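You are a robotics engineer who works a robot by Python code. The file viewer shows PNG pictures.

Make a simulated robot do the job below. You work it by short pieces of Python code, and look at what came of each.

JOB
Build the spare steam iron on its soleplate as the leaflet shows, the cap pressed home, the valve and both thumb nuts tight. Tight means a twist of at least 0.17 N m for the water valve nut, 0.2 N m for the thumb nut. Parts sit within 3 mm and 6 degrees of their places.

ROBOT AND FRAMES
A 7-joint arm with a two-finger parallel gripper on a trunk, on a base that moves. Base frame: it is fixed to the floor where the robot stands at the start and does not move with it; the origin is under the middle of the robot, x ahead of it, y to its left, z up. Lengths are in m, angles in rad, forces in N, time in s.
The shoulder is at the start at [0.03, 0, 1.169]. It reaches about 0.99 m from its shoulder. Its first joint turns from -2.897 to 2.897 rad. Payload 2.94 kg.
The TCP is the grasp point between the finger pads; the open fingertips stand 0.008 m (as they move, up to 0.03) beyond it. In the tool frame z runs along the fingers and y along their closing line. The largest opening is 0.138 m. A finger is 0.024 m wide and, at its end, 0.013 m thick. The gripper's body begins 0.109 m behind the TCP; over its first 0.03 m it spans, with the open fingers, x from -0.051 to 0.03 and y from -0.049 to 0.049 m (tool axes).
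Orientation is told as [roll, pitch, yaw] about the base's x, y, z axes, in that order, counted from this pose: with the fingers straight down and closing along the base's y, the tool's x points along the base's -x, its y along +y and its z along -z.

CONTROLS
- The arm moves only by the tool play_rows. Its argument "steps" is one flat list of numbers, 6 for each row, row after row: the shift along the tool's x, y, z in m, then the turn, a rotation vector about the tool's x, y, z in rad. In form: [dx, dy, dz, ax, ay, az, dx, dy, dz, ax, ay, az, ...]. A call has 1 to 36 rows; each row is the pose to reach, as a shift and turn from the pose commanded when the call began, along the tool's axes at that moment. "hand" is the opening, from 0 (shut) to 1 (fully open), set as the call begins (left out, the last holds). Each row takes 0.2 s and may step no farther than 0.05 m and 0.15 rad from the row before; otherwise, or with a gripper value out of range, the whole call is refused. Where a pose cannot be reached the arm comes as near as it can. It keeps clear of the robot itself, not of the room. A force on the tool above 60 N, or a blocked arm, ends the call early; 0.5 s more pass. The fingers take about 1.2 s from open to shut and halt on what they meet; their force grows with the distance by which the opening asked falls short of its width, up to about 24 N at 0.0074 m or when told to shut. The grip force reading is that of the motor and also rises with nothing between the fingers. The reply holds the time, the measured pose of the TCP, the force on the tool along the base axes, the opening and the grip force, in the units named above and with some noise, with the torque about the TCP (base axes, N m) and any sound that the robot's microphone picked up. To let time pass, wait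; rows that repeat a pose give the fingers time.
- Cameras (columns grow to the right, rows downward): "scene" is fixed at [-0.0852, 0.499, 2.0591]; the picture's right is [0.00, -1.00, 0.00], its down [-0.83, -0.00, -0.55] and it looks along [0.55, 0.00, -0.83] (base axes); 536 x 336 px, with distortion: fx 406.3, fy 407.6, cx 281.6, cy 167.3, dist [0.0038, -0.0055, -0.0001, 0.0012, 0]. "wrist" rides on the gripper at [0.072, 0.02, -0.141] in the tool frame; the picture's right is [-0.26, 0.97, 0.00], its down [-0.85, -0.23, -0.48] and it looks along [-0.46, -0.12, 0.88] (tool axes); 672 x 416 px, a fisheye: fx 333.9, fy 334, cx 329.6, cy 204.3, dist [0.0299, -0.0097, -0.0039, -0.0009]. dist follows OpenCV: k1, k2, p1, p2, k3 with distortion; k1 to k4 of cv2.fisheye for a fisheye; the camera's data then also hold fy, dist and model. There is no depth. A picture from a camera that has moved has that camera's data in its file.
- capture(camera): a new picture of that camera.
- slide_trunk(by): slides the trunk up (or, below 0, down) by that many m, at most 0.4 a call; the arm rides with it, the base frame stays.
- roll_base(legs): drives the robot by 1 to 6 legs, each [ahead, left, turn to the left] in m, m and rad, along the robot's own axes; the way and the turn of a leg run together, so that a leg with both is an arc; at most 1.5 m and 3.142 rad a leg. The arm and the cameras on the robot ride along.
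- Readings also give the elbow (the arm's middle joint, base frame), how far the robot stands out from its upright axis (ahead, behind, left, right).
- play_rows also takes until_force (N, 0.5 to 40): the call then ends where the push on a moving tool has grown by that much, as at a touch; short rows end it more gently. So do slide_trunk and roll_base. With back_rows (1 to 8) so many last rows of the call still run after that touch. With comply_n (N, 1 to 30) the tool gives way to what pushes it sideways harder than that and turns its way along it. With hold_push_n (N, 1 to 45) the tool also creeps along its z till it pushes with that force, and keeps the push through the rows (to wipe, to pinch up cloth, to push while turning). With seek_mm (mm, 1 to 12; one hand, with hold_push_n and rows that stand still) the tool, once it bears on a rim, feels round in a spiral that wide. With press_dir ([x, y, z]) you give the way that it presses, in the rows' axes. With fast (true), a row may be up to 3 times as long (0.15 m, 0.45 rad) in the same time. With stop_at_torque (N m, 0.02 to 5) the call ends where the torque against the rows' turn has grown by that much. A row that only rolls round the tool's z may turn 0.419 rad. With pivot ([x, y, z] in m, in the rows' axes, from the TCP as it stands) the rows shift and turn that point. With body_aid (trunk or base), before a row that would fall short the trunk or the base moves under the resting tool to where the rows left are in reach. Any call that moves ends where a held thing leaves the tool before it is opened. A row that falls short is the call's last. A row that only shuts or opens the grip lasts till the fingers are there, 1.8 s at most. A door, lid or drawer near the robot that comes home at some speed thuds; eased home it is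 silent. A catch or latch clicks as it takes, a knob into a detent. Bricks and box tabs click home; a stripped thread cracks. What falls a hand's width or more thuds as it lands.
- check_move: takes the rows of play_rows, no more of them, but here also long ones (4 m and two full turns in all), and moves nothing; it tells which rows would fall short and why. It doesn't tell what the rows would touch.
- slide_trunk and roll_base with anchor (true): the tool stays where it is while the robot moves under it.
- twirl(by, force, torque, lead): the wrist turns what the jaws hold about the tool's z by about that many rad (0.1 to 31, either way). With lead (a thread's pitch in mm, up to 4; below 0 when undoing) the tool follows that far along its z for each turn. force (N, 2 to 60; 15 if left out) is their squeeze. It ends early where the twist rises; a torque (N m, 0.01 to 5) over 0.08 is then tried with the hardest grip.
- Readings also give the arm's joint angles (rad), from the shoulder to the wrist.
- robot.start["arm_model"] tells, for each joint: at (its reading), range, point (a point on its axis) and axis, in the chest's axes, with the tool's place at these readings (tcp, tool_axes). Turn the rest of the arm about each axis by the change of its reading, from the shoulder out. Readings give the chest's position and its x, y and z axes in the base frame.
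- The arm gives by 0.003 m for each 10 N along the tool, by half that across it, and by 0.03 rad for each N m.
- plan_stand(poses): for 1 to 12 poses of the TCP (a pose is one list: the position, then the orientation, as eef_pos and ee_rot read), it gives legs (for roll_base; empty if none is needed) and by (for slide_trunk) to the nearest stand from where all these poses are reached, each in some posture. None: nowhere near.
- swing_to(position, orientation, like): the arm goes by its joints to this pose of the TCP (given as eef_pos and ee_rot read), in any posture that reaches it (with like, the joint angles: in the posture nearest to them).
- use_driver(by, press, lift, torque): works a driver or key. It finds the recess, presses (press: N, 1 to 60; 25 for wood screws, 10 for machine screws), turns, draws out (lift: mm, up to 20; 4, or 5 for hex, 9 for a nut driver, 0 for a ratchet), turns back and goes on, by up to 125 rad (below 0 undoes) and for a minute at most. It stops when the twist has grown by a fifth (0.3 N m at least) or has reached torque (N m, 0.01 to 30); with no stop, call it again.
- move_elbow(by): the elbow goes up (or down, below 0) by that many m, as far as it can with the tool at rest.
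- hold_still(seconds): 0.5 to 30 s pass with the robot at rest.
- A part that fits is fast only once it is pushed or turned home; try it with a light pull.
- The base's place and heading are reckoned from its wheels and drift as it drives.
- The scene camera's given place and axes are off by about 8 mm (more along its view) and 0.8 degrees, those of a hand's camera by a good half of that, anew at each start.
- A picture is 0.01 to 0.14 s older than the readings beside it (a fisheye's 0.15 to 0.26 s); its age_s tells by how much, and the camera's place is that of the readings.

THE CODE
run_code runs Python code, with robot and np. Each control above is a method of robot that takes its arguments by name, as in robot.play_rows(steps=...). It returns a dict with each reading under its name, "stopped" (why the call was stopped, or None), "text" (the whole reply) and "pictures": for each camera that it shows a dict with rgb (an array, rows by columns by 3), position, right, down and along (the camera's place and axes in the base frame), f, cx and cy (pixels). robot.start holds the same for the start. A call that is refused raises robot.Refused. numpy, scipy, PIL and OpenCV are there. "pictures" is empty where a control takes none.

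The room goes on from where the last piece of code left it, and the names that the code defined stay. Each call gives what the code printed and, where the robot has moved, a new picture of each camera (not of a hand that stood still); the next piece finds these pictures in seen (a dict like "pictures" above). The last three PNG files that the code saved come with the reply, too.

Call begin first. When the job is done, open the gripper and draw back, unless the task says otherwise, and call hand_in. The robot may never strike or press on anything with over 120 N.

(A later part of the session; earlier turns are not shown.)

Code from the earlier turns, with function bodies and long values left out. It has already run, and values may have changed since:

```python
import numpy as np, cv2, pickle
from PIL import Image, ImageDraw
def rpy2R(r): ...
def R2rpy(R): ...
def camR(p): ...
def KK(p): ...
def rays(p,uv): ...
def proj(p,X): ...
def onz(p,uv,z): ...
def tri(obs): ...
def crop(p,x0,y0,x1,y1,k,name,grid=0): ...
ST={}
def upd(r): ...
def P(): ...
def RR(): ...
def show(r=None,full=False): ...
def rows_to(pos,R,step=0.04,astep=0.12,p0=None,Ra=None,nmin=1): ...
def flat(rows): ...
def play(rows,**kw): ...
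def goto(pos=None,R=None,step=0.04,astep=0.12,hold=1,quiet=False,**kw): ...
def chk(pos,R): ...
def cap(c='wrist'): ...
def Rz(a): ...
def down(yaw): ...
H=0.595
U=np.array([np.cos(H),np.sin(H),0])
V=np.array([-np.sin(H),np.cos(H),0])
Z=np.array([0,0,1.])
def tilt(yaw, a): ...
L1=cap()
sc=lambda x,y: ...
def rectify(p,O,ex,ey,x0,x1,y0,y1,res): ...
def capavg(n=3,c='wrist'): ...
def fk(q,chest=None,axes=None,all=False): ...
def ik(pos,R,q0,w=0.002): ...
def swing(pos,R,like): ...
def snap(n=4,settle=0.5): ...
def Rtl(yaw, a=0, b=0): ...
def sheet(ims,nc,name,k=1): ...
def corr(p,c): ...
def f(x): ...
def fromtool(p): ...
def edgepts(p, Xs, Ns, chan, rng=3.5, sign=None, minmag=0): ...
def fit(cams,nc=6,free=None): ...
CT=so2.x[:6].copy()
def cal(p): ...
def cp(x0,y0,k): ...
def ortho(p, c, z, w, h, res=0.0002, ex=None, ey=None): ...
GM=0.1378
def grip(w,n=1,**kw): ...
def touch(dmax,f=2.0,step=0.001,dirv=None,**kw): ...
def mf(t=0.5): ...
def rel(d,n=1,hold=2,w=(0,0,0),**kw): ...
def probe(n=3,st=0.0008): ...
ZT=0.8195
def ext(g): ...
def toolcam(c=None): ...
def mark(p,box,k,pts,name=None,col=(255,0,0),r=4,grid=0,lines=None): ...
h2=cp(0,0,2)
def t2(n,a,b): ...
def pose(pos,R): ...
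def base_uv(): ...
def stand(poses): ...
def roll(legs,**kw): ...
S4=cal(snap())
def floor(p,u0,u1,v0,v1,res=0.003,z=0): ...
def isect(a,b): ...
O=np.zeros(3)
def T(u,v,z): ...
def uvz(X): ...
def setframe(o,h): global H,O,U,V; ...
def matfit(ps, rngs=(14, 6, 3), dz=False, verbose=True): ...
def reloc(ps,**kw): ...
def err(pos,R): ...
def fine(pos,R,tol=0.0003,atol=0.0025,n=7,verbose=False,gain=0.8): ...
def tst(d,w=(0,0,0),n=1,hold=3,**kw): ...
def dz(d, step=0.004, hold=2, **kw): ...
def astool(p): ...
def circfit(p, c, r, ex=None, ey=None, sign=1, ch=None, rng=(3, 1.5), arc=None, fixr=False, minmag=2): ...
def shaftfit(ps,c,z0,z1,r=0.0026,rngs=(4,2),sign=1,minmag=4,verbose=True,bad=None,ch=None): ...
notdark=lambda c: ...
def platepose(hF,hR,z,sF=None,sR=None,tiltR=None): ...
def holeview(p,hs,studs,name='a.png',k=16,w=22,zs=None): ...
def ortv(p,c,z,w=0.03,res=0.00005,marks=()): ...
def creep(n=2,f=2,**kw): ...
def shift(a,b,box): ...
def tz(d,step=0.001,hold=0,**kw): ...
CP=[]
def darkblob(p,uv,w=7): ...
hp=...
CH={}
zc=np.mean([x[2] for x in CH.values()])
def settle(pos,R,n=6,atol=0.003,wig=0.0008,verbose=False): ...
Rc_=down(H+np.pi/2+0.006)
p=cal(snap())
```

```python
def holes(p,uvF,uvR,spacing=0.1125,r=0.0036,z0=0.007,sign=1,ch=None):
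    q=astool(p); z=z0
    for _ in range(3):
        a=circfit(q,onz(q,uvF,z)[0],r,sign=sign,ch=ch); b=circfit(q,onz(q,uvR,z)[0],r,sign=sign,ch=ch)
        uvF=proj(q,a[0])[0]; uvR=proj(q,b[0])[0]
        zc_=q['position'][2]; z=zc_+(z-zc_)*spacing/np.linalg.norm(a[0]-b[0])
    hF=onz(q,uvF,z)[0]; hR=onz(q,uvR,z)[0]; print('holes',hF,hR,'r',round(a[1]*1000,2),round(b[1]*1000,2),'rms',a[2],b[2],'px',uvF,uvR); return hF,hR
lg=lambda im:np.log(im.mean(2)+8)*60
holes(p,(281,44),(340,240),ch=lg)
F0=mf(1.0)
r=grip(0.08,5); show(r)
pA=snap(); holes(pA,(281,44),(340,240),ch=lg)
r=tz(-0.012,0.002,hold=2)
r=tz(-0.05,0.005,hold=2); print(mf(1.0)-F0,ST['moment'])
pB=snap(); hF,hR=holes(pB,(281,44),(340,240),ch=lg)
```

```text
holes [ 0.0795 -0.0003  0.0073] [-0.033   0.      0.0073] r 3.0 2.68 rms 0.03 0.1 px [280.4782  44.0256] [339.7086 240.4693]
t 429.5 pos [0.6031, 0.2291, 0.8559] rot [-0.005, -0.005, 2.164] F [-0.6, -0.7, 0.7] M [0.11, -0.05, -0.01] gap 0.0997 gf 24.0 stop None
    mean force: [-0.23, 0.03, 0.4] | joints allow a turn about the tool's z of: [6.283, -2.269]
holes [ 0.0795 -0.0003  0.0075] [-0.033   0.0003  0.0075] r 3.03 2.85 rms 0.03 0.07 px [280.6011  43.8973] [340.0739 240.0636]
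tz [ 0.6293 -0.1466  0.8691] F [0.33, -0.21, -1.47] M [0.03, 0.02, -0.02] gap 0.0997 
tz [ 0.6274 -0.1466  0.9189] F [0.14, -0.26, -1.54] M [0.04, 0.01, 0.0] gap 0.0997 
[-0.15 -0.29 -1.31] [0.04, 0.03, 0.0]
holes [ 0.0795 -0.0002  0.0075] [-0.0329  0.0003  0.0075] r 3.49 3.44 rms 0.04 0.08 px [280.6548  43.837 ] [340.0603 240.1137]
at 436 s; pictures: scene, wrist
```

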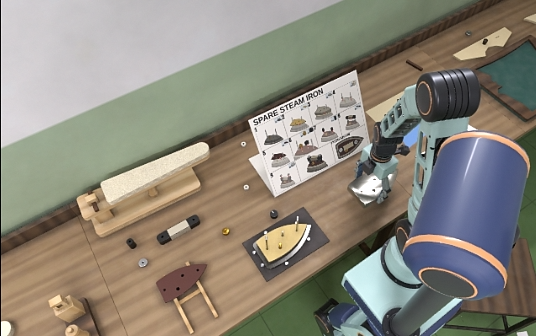

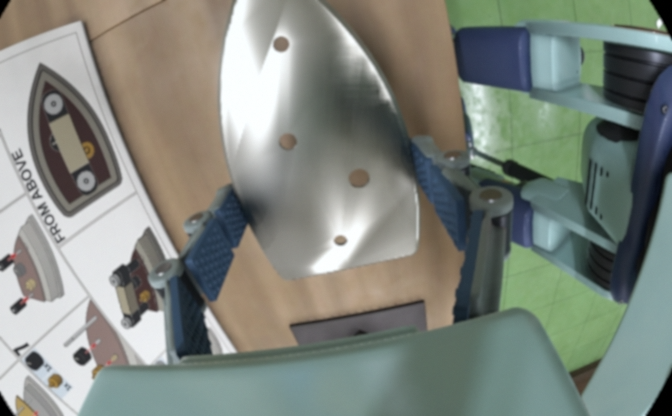

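```python
sF=np.array([0.6501,0.1273]); sR=np.array([0.6499,0.2398]); ZS=0.9592
pos,Rp=platepose(hF,hR,0.974,sF,sR)
goto(T(0.645,-0.13,1.025),Rp,step=0.02,quiet=True)
goto(pos+Z*0.048,Rp,step=0.025,quiet=True)
settle(pos+Z*0.04,Rp)
r=tz(0.04,0.003,until_force=2.5)
p=cal(snap(8)); holes(p,(281,44),(340,240),ch=lg)
def holeortho(p,hs,name='a.png',dzs=0.0,w=0.016):
    # ortho views centred on hole axes, in the tool frame, at depth dzs below the hole's top
    q=astool(p); ims=[]
    for h in hs:
        c=np.array(h)+[0,0,dzs]; res=w/600
        I=Image.fromarray(rectify(q,c,np.array([1.,0,0]),np.array([0,-1.,0]),-w/2,w/2,-w/2,w/2,res)[:600,:600]); d=ImageDraw.Draw(I)
        for k in range(-int(w*500),int(w*500)+1):
            x=300+k*0.001/res; L=12 if k%5==0 else 4
            d.line([x,300-L,x,300+L],fill=(255,0,0)); d.line([300-L,x,300+L,x],fill=(255,0,0))
        ims.append(np.array(I))
    if name: sheet(ims,2,name)
    return ims
dd=P()[2]-hF[2]-ZS; print('tip below top',dd); holeortho(p,[hF,hR],dzs=dd)
```

```text
settled; rot err [-1.7  2.5 -1.4] res [-0.15  0.25 -0.7 ]
tz [0.6489 0.2074 0.9731] F [0.0, 0.3, -1.7] M [0.03, 0.0, 0.0] gap 0.0997 
holes [0.0801 0.001  0.0064] [-0.0324  0.0003  0.0064] r 2.65 3.38 rms 0.1 0.17 px [282.5631  41.9553] [339.9754 240.3594]
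tip below top 0.006732059264821344
at 452 s; pictures: scene, wrist, a.png
```

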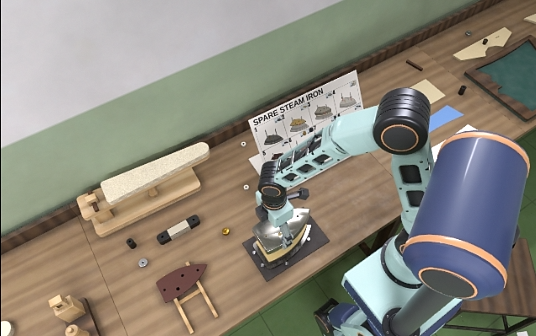

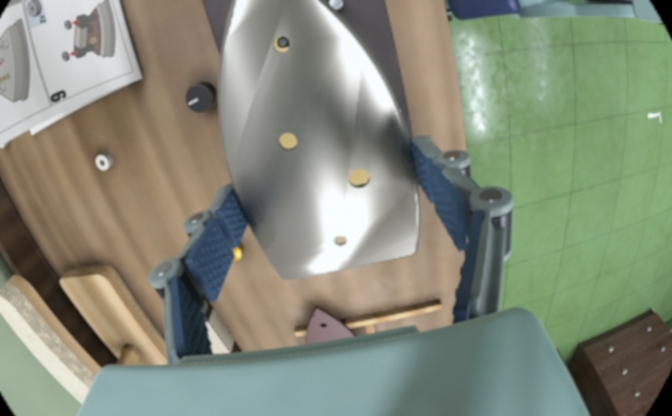

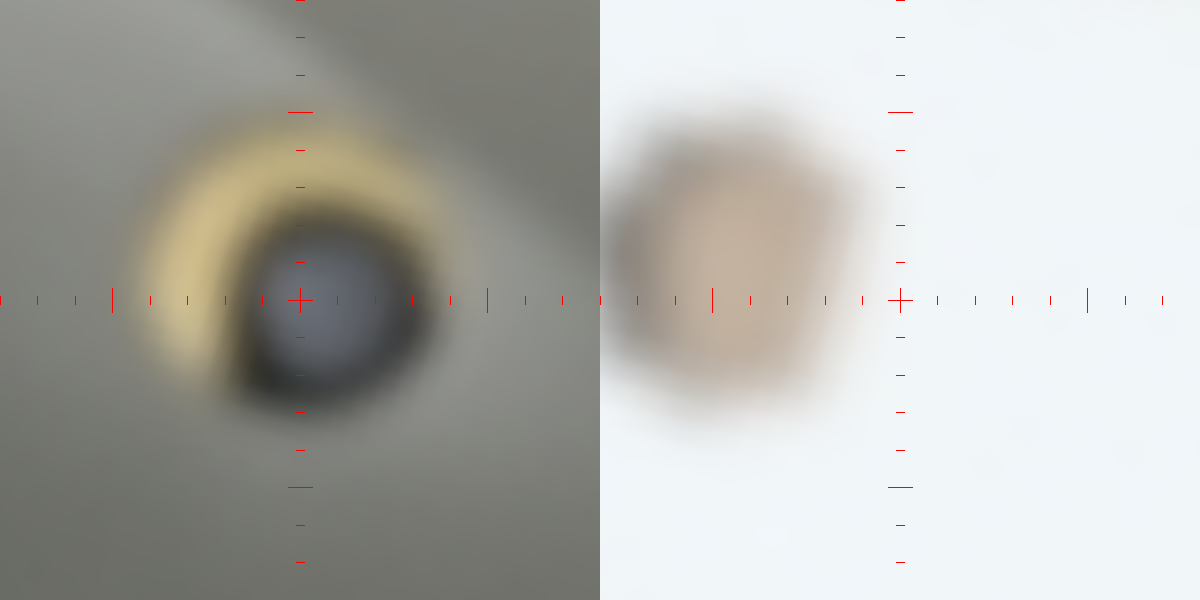

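```python
play([[0.0007,0,0.0015,0,0,0]]*3)
p=cal(snap(8)); i1=holeortho(p,[hF,hR],None,dzs=dd-0.0015)
r=tz(0.007,0.0005,until_force=2.5); print(mf())
p=cal(snap(8)); i2=holeortho(p,[hF,hR],None,dzs=max(-0.002,P()[2]-hF[2]-ZS))
sheet(i1+i2,2,'a.png')
```

```text
tz [0.6515 0.2053 0.9645] F [-0.9, 0.1, -1.6] M [0.03, 0.03, 0.0] gap 0.0997 
[ 0.05 -0.13 -1.62]
at 458 s; pictures: scene, wrist, a.png
```

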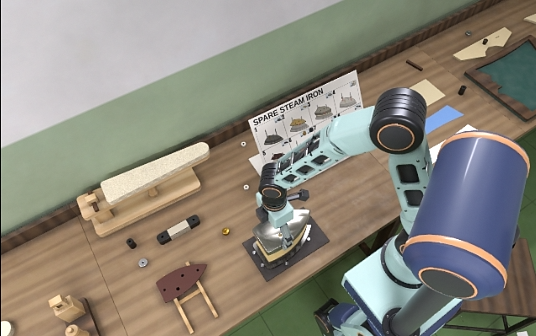

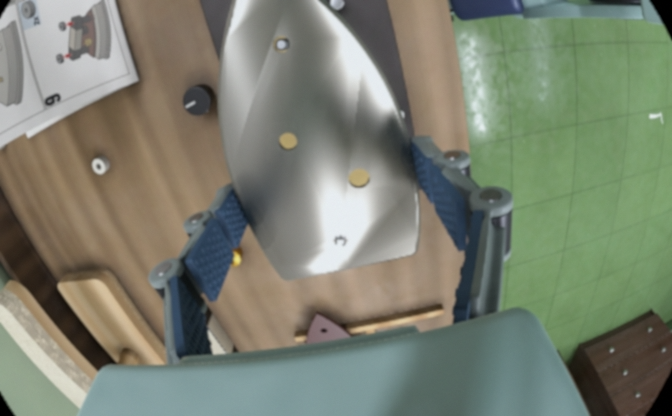

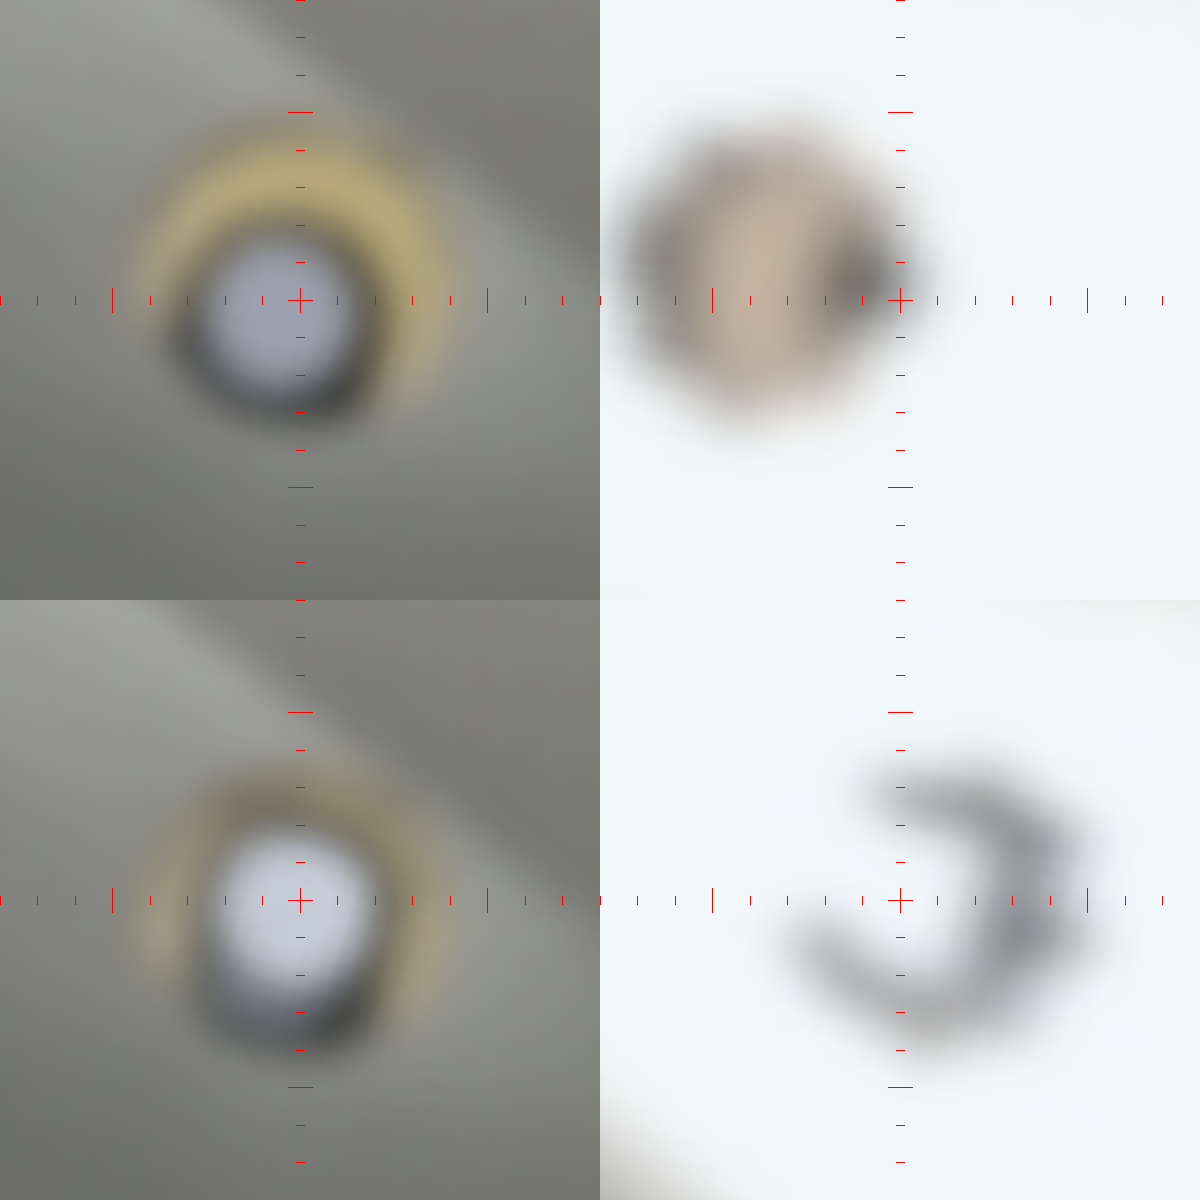

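```python
r=tz(0.057,0.002,until_force=3)
if not r['stopped']: r=tz(0.018,0.0007,until_force=3)
if not r['stopped']: r=tz(0.022,0.0007,until_force=3)
print(mf(),ST['moment'])
p=cal(snap(4)); crop(p,180,0,500,300,4,'a.png')
```

```text
tz [0.6506 0.206  0.9077] F [0.0, 0.3, -2.6] M [-0.01, 0.02, 0.01] gap 0.0997 
tz [0.6498 0.2065 0.8899] F [0.2, 0.3, -2.9] M [0.02, 0.0, -0.01] gap 0.0997 
tz [0.6497 0.2071 0.8744] F [-0.2, 0.4, -0.4] M [0.02, -0.06, 0.01] gap 0.0997 stopped in row 26: the force on the tool changed by as much as was ask
[-0.21 -0.15 -0.41] [0.07, -0.05, -0.03]
at 476 s; pictures: scene, wrist, a.png
```

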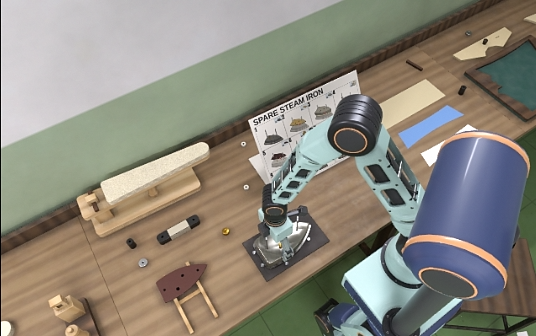

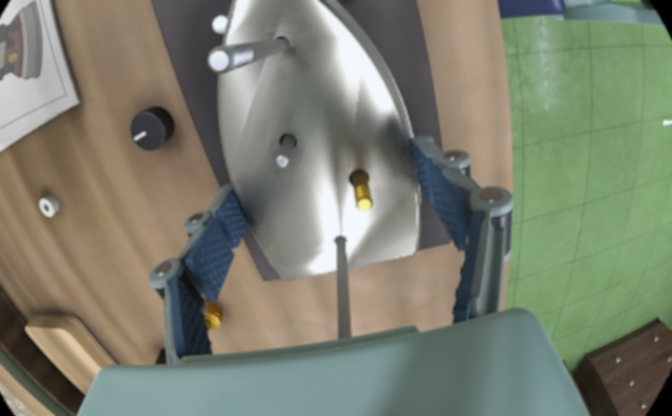

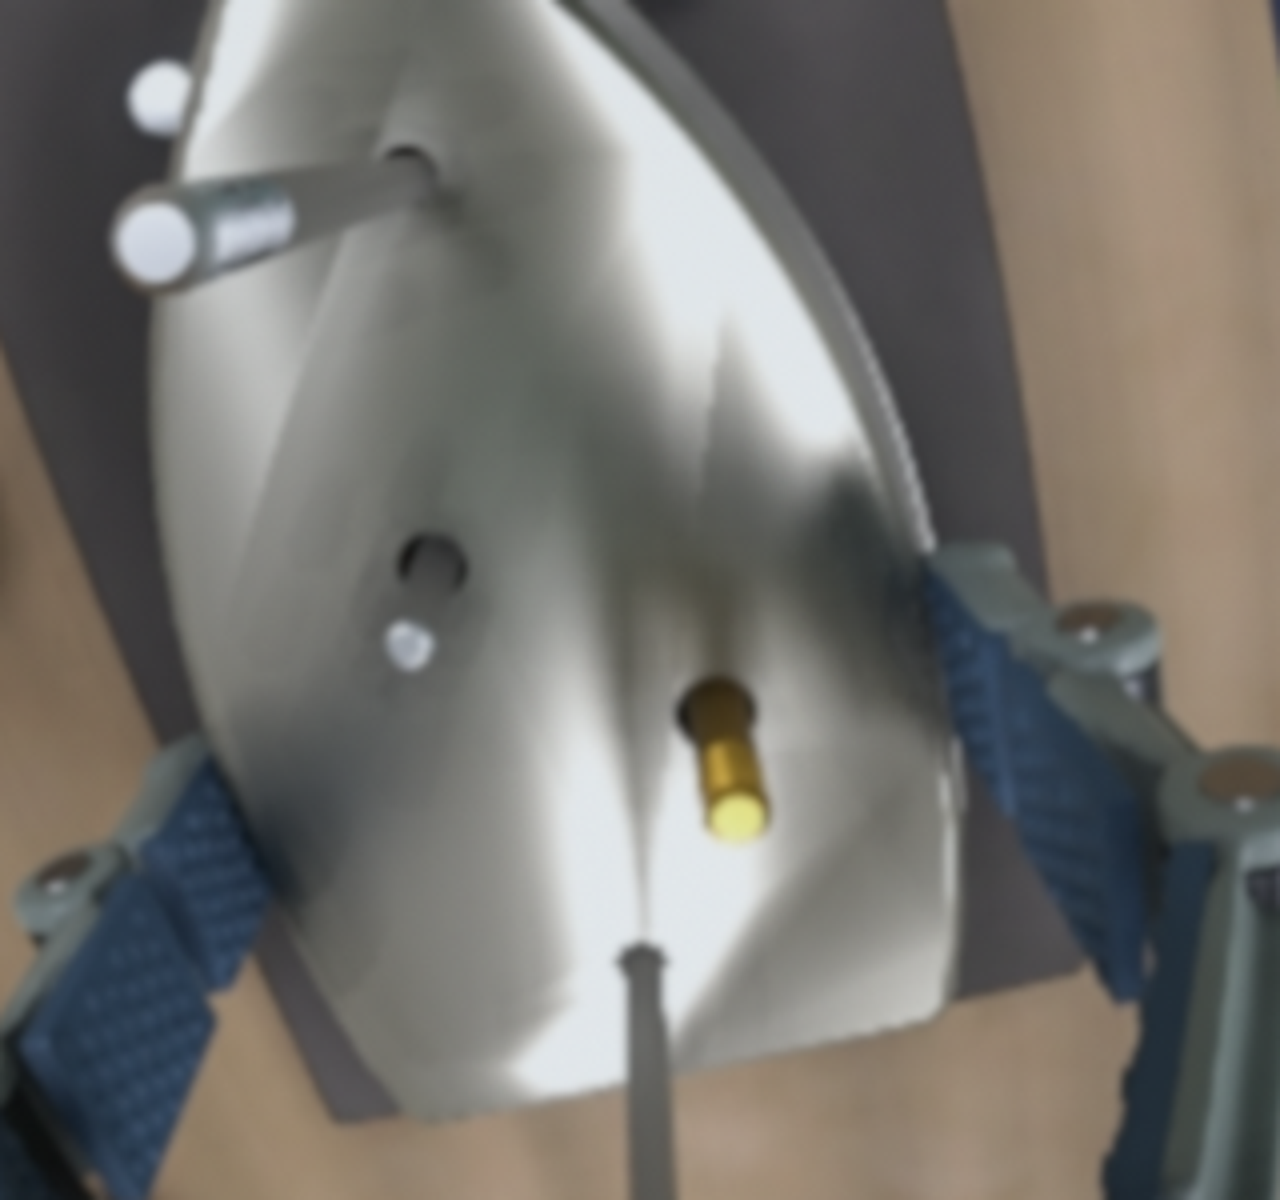

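```python
r=tz(0.002,0.001,hold=3)
r=tz(-0.0015,0.0015,hold=2)
r=grip(0.118,4)
r=tz(-0.135,0.01,hold=2)
grip(0.05)
goto(T(0.80,0.23,1.02),down(H+0.8),astep=0.14,quiet=True)
WP=[]
for u,v,z,y in [(0.86,0.24,0.95,0.0),(0.93,0.23,0.93,-0.5)]:
    R_=Rtl(H+y); c=chk(T(u,v,z),R_)
    if 'every row' not in c: print(c); continue
    goto(T(u,v,z),R_,astep=0.14,quiet=True); WP.append(cal(snap())); print(uvz(P()),ST['joint angles'],uvz(ST['elbow']))
    break
```

```text
tz [0.6495 0.2073 0.8744] F [-0.18, -0.43, 2.92] M [-0.04, 0.19, -0.02] gap 0.0997 
tz [0.6494 0.2072 0.8744] F [-0.39, 0.03, 0.41] M [0.07, -0.05, -0.01] gap 0.0997 
tz [0.6488 0.2042 1.0087] F [-0.18, -0.39, 0.19] M [-0.02, -0.02, -0.01] gap 0.1181 
[0.8593 0.2381 0.9491] [-0.456, 0.752, 0.009, 1.482, 0.002, 0.904, 0.475] [0.5958 0.1026 1.4083]
at 487 s; pictures: scene, wrist
```

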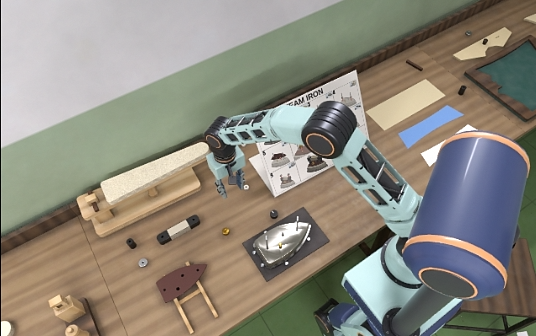

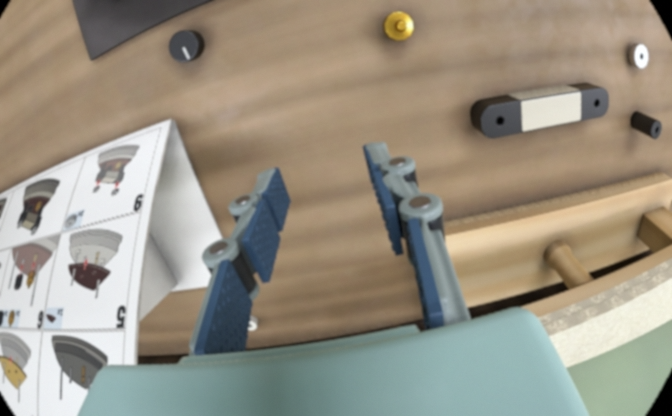

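```python
grip(GM)
goto(T(0.90,0.27,1.05),down(H-0.7),astep=0.14,quiet=True); WP.append(cal(snap())); print(uvz(P()),ST['joint angles'])
goto(T(0.84,0.20,1.16),Rtl(H-0.2,0.1),astep=0.14,quiet=True); WP.append(cal(snap())); print(uvz(P()),ST['joint angles'])
crop(WP[1],0,0,672,416,2,'a.png',grid=50); crop(WP[2],0,0,672,416,2,'b.png',grid=50)
```

```text
[0.9004 0.2694 1.0503] [-0.562, 0.784, -0.154, 1.121, 0.113, 1.246, 1.127]
[0.8411 0.202  1.1608] [-0.522, 0.389, -0.098, 1.45, -0.024, 1.225, 0.651]
at 493 s; pictures: scene, wrist, a.png, b.png
```

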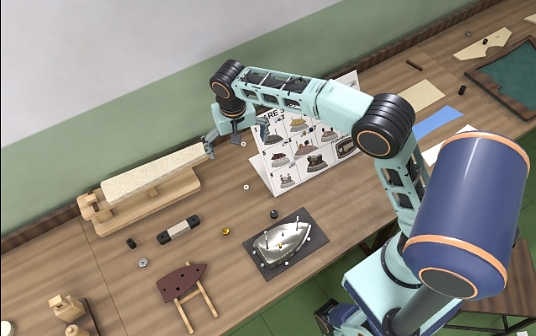

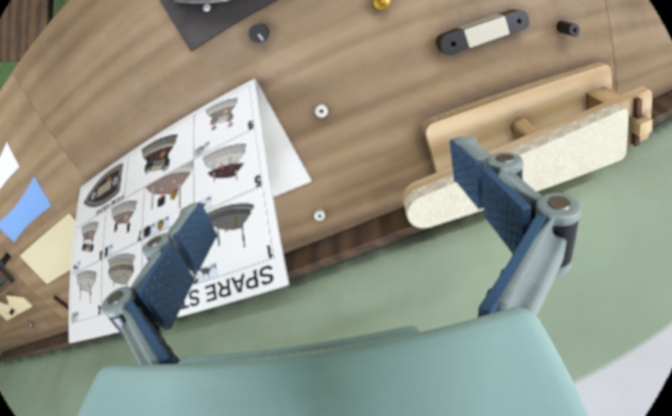

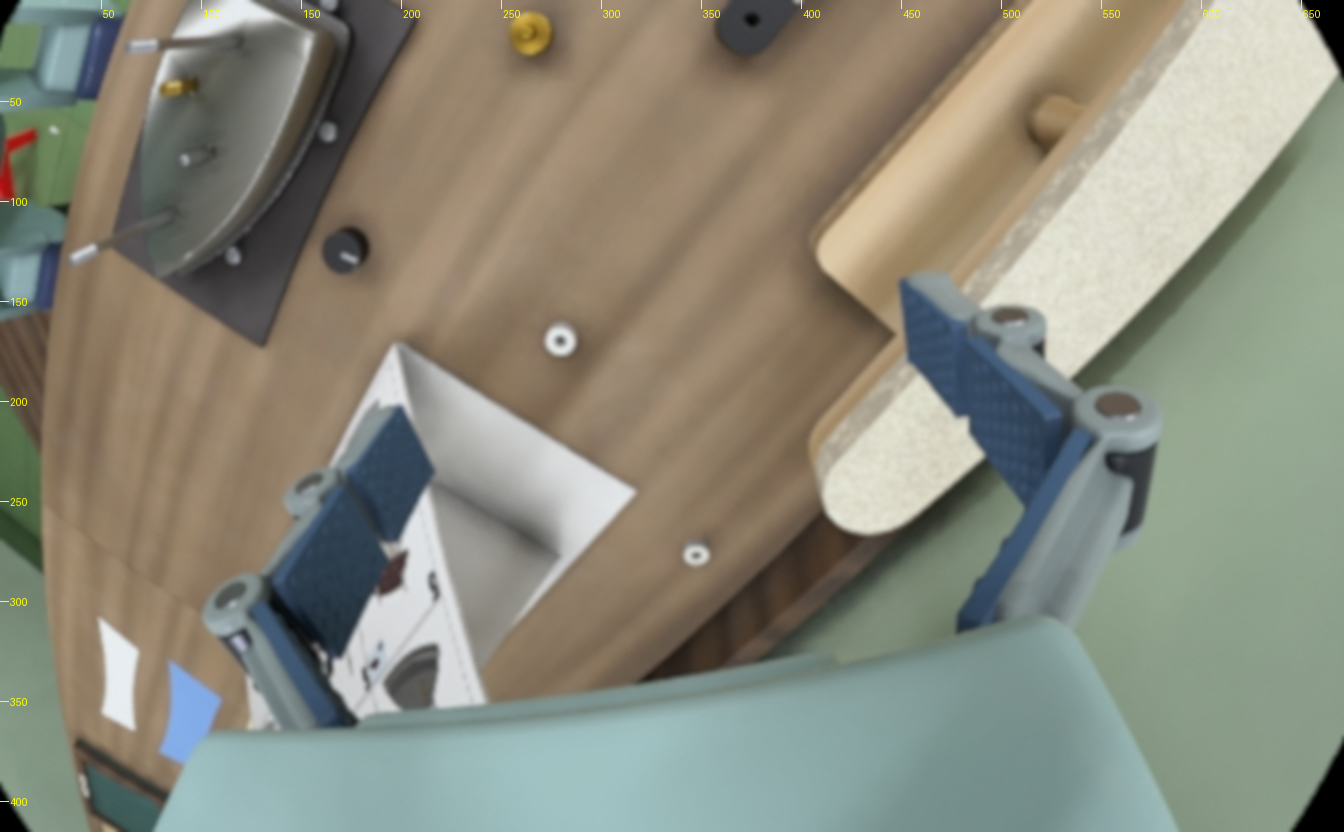

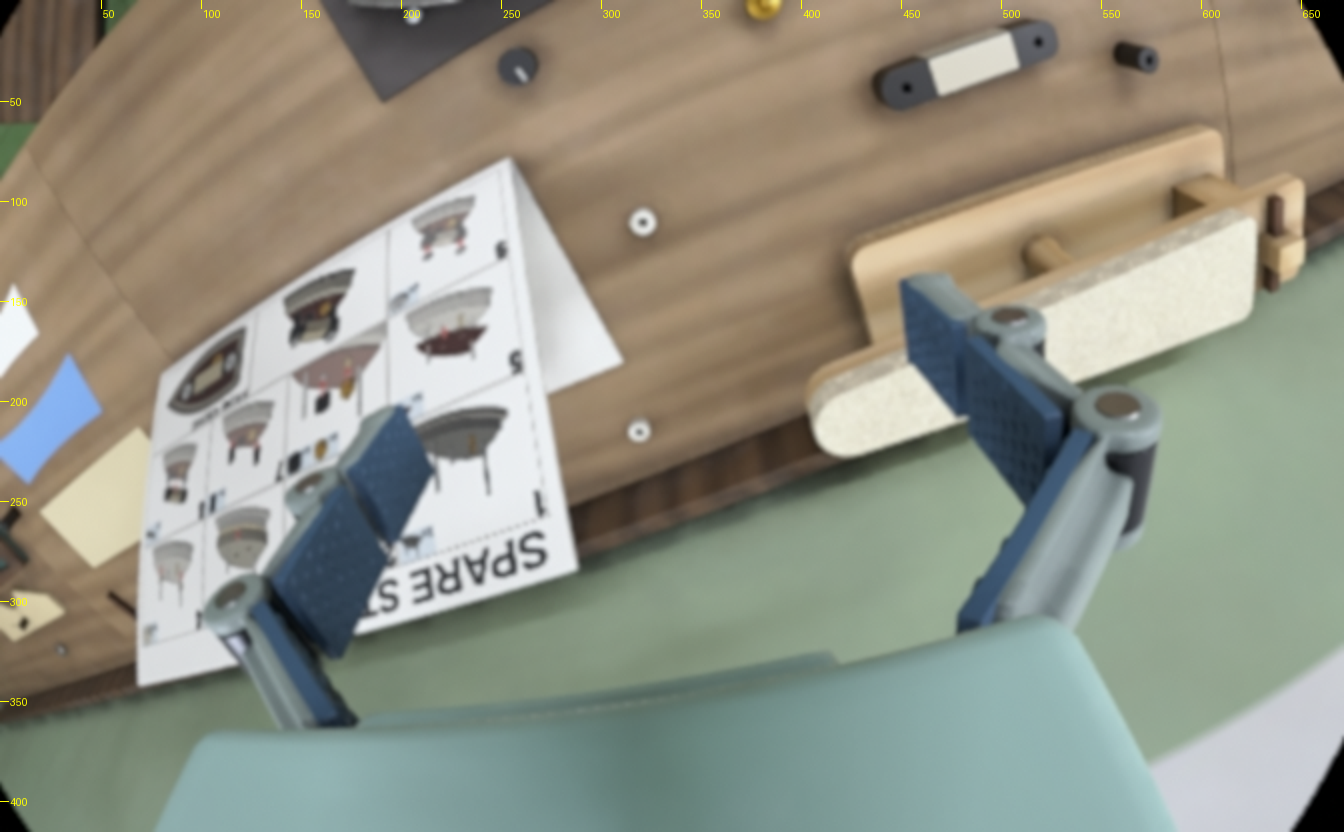

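```python
def t3(n,a,b,blob=False):
    a,b=h2(*a),h2(*b)
    if blob: a=darkblob(WP[1],a,4); b=darkblob(WP[2],b,4)
    X,e=tri([(WP[1],a),(WP[2],b)]); print(n,uvz(X),np.ravel(e)); return X
t3('w2',(560,340),(643,222),1); t3('w1',(695,554),(639,430),1)
t3('leafBL',(396,342),(511,157)); t3('leafbase',(636,491),(624,361)); t3('handle',(751,19),(907,88),1)
t3('boardtip',(835,520),(825,445)); t3('boardbase',(818,255),(853,258)); t3('cap',(344,251),(517,66))
print('leaf top',uvz(tri([(WP[2],h2(578,570)),(cal(S4) if 0 else S4,h2(829,161))])[0]))
print('leaf top b',uvz(tri([(WP[2],h2(578,570)),(cal(dict(L1,tp=None)) if 0 else S4,h2(829,161))])[1][0].tolist()+[0]))
for a in [(650,675),(820,515)]: print('ledge foot',uvz(onz(WP[1],h2(*a),ZT)[0]))
for z in (0.85,0.87,0.89,0.91):
    print(z,'ledge top1',uvz(onz(WP[1],h2(800,605),z)[0])[0],uvz(onz(WP[2],h2(700,500),z)[0])[0],'back',uvz(onz(WP[1],h2(815,615),z)[0])[0],uvz(onz(WP[2],h2(700,512),z)[0])[0])
for n,i,uv in (('w2',1,(560,340)),('w1',1,(695,554))):
    c=onz(WP[i],h2(*uv),0.829)[0]; print(n,circfit(WP[i],c,0.009,sign=-1,ch=lambda im:im[...,2]))
```

```text
w2 [0.8983 0.1731 0.8319] [-0.2 -0.4 -0.   0.4]
w1 [1.0704 0.0826 0.8292] [-0.1 -0.2  0.   0.2]
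leafBL [0.8108 0.1108 0.8289] [-0.2 -0.6 -0.1  0.6]
leafbase [1.0004 0.1054 0.8285] [-0.3 -0.6  0.1  0.6]
handle [0.878  0.3855 0.848 ] [-0.  -0.3 -0.1  0.2]
boardtip [1.0235 0.2351 0.9843] [ 2.4  3.8 -0.6 -3.1]
boardbase [0.9866 0.3068 0.8451] [-0.  -0.1 -0.   0. ]
cap [0.7553 0.148  0.8319] [-0.2 -0.5 -0.1  0.4]
leaf top [0.9578 0.1075 1.0898]
leaf top b [ 0.361  -0.0024  0.    ]
ledge foot [ 1.1322 -0.0657  0.8195]
ledge foot [1.1295 0.1587 0.8195]
0.85 ledge top1 1.1562137603567697 1.1511796871879223 back 1.1742740321983585 1.1652046227673347
0.87 ledge top1 1.139109689014372 1.1337354305937397 back 1.1561462578128552 1.1471438771018903
0.89 ledge top1 1.1220056176719742 1.1162911739995574 back 1.1380184834273515 1.1290831314364458
0.91 ledge top1 1.1049015463295764 1.0988469174053745 back 1.1198907090418482 1.1110223857710013
w2 (array([0.6503, 0.644 , 0.829 ]), np.float64(0.009450563009407983), 0.14, 48)
w1 (array([0.8427, 0.6653, 0.829 ]), np.float64(0.009707482414328623), 0.29, 48)
at 493 s; pictures: none, as the robot has not moved
```

```python
Rw=Rtl(H-np.pi/2,0.15); print(uvz(Rw[:,2]+O),uvz(Rw[:,0]+O))
def tcp_for(X,R,zt=0.024): return np.array(X)-R[:,2]*zt
goto(T(0.86,0.24,1.08),Rw,astep=0.14,quiet=True); grip(0.04)
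W2=T(0.8985,0.173,0.826)
goto(tcp_for(W2,Rw)+Z*0.09+V*0.02,Rw,step=0.02,quiet=True)
q1=cal(snap())
goto(tcp_for(W2,Rw)+Z*0.03,Rw,step=0.01,until_force=4); print(ST['joint angles'])
q2=cal(snap())
sheet([ortv(q1,uvz(W2)[:2],0.831,0.05,0.00008),ortv(q2,uvz(W2)[:2],0.831,0.05,0.00008)],2,'a.png')
```

```text
[-0.     -0.1494 -0.9888] [ 0.      0.9888 -0.1494]
t 501.9 pos [0.6475, 0.6484, 0.8799] rot [-0.001, -0.149, -0.985] F [0.6, -1.5, 0.4] M [-0.03, 0.0, 0.0] gap 0.0401 gf 0.1 stop None
    joints allow a turn about the tool's z of: [1.571, -5.585]
[-0.592, 0.963, -0.307, 1.356, 0.147, 0.913, 1.897]
at 502 s; pictures: scene, wrist, a.png
```

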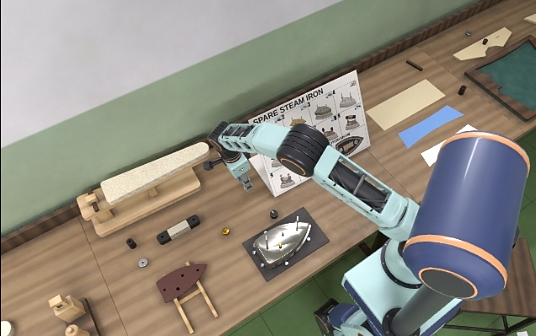

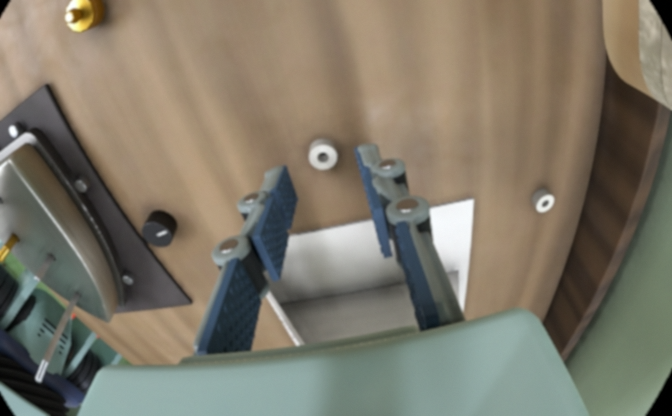

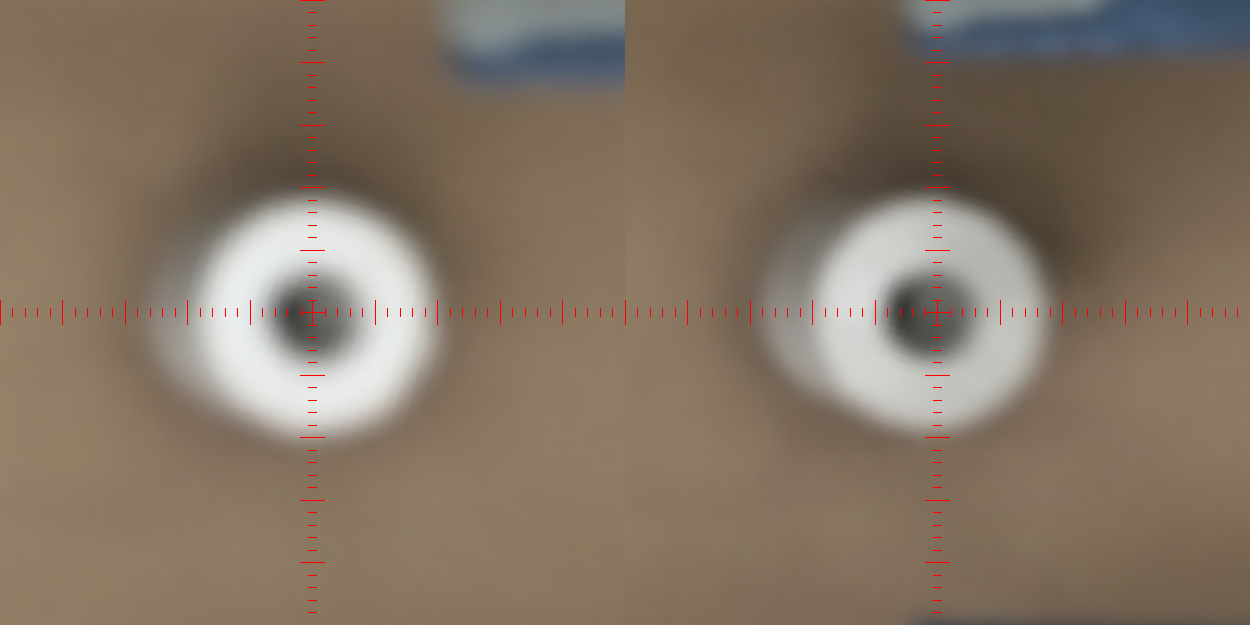

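```python
def wz(d,step=0.001,hold=0,lat=(0,0,0),**kw):
    # world-vertical move, down positive
    n=max(1,int(np.ceil(abs(d)/step-1e-9))); v=RR().T@(-Z*d); l=RR().T@np.array(lat,float)
    rows=[list(np.r_[v*(i+1)/n+l,0,0,0]) for i in range(n)]
    r=play(rows+[rows[-1]]*hold,**kw); print('wz',np.round(uvz(P()),4),'F',r.get('mean force',r['wrist_force']),'M',r['moment'],'gap',r['finger_gap'],(r['stopped'] or '')[:60]); return r
W2=T(0.8982,0.172,0.824)
grip(0.03)
settle(tcp_for(W2,Rw,0.027)+Z*0.014,Rw,n=4)
r=wz(0.018,0.0007,until_force=2.5); ztouch=P()[2]
wz(-0.0012,hold=2)
q3=cal(snap())
r=grip(0.008,5); show(r)
q4=cal(snap())
wz(-0.03,0.004,hold=2)
q5=cal(snap(8))
sheet([mark(q,(280,130,380,230),6,[]) for q in (q3,q4,q5)],3,'a.png')
```

```text
settled; rot err [-0.5  0.8  2.7] res [ 0.05  0.35 -1.05]
wz [0.8987 0.1757 0.851 ] F [0.5, 0.0, -0.3] M [-0.03, -0.03, -0.01] gap 0.0299 stopped in row 24: the force on the tool changed by as much 
wz [0.8977 0.1767 0.8519] F [-0.41, -0.36, 0.04] M [0.02, -0.01, 0.02] gap 0.0299 
t 519.4 pos [0.646, 0.6478, 0.8519] rot [-0.001, -0.149, -0.982] F [-0.2, -0.4, -0.2] M [-0.01, -0.01, -0.01] gap 0.017 gf 18.3 stop None
    mean force: [0.0, 0.26, 0.12] | joints allow a turn about the tool's z of: [1.571, -5.585]
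wz [0.9    0.1755 0.881 ] F [-0.29, -0.11, 0.59] M [0.02, 0.0, 0.01] gap 0.017
at 523 s; pictures: scene, wrist, a.png
```

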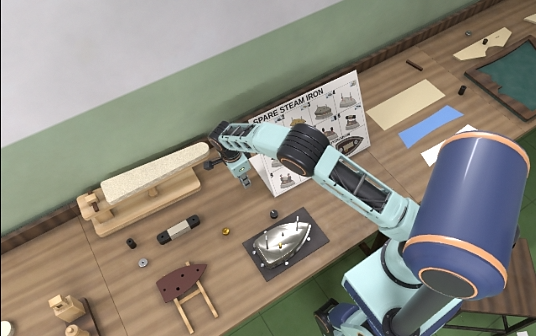

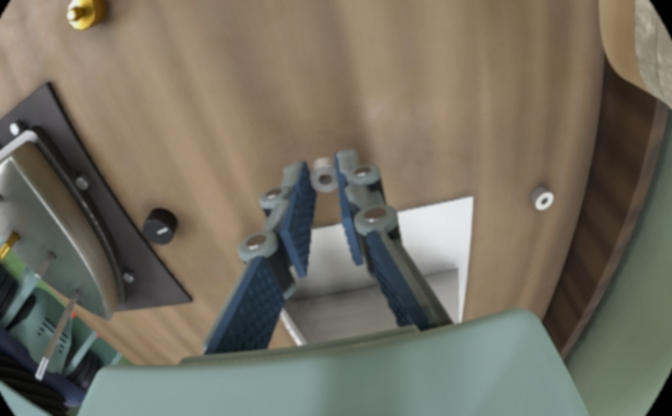

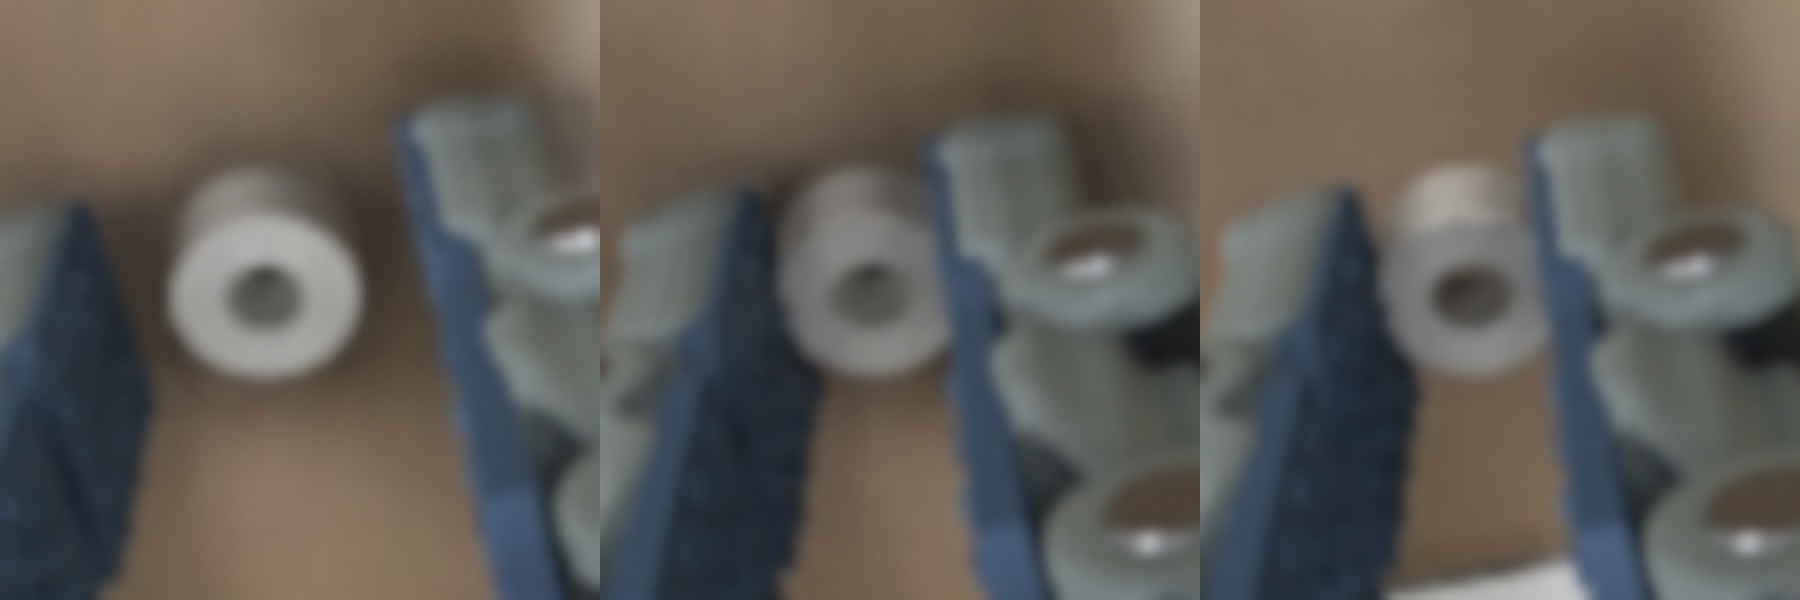

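```python
def relcam(p):
    # camera with the TCP as origin, table axes (u,v,z)
    Bm=np.array([U,V,Z]); q=dict(p); q['tp']=np.zeros(3); q['tR']=Bm@p['tR']; return corr(fromtool(q),CT)
def relview(q,c,w=0.03,n=600):
    res=w/n; I=Image.fromarray(rectify(q,np.array(c,float),np.array([0,-1.,0]),np.array([1.,0,0]),-w/2,w/2+res,-w/2-res,w/2,res)[:n,:n]); d=ImageDraw.Draw(I)
    for k in range(-int(w*500),int(w*500)+1):
        x=n/2+k*0.001/res; L=12 if k%5==0 else 4
        d.line([x,n/2-L,x,n/2+L],fill=(255,0,0)); d.line([n/2-L,x,n/2+L,x],fill=(255,0,0))
    return np.array(I)
q=relcam(q5); zt_=-0.0237
c=circfit(q,onz(q,(280+271/6,130+294/6),zt_)[0],0.0036); print(c)
c2=circfit(q,c[0],0.0093,sign=-1,arc=(200,340),ch=lambda im:im[...,2]); print(c2)
hole=c[0]; holeT=(np.array([U,V,Z])@q5['tR']).T@hole; print(holeT)
def over(stud,holeT,R,zhole):
    X=T(stud[0],stud[1],zhole); return X-R@holeT
wz(-0.1,0.01)
goto(T(0.85,0.22,1.04),Rw,step=0.03,quiet=True)
tgt=over(sF,holeT,Rw,ZS+0.009+0.025)
goto(tgt+Z*0.02,Rw,step=0.03,quiet=True); settle(tgt,Rw)
p=snap(8); q=relcam(p); hole=np.array([U,V,Z])@p['tR']@holeT; print(hole,uvz(P()),uvz(tgt),ST['joint angles'])
sheet([relview(q,hole),relview(q,hole-[0,0,0.034])],2,'a.png')
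```

```text
(array([-0.0004, -0.0037, -0.0237]), np.float64(0.003625540727158476), 0.09, 48)
(array([-0.0008, -0.0045, -0.0237]), np.float64(0.008345499809061253), 0.18, 40)
[-0.0001 -0.0003  0.024 ]
wz [0.8981 0.1769 0.9813] F [0.6, -0.1, 0.5] M [-0.01, 0.0, 0.03] gap 0.017 
settled; rot err [-3.9 -1.4  0.7] res [ 0.4  -1.02 -0.85]
[-0.0003 -0.0036 -0.0237] [0.6492 0.1315 1.0172] [0.6504 0.131  1.0169] [-0.937, 0.173, -0.396, 2.236, -0.08, 0.827, 2.185]
at 534 s; pictures: scene, wrist, a.png
```

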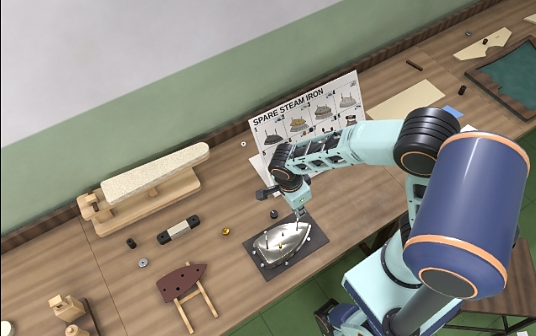

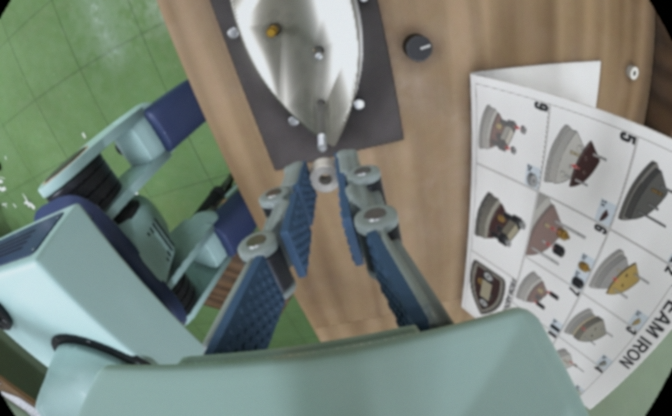

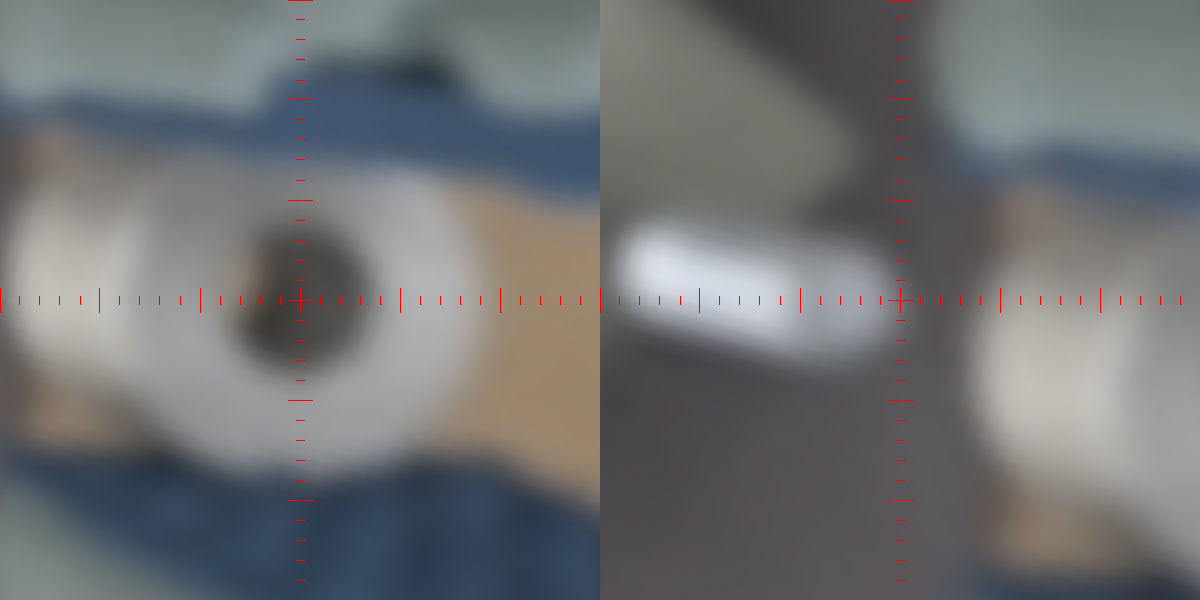

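```python
def wmove(d,step=0.02,hold=3,**kw):
    d=np.array([U,V,Z]).T@np.array(d,float); n=max(1,int(np.ceil(np.linalg.norm(d)/step))); return rel(d,n=n,hold=hold,**kw)
ims=[relview(q,hole-[0,0,0.035],0.02)]; QQ=[(q,0)]
print(uvz(P()))
for k in (1,2):
    wmove([0,-0.047,0]); p=snap(8); qq=relcam(p); QQ.append((qq,-0.047*k)); print(uvz(P()),R2rpy(RR()))
    ims.append(relview(qq,hole-[0,-0.047*k,0.035],0.02))
wmove([0,0.094,0]); p=snap(8); q=relcam(p); ims.append(relview(q,hole-[0,0,0.035],0.02)); print(uvz(P()))
sheet(ims,2,'a.png')
```

```text
[0.6492 0.1315 1.0172]
[0.6506 0.084  1.018 ] [ 0.001 -0.146 -0.981]
[0.6513 0.0387 1.0174] [ 0.001 -0.146 -0.981]
[0.6506 0.1325 1.0182]
at 540 s; pictures: scene, wrist, a.png
```

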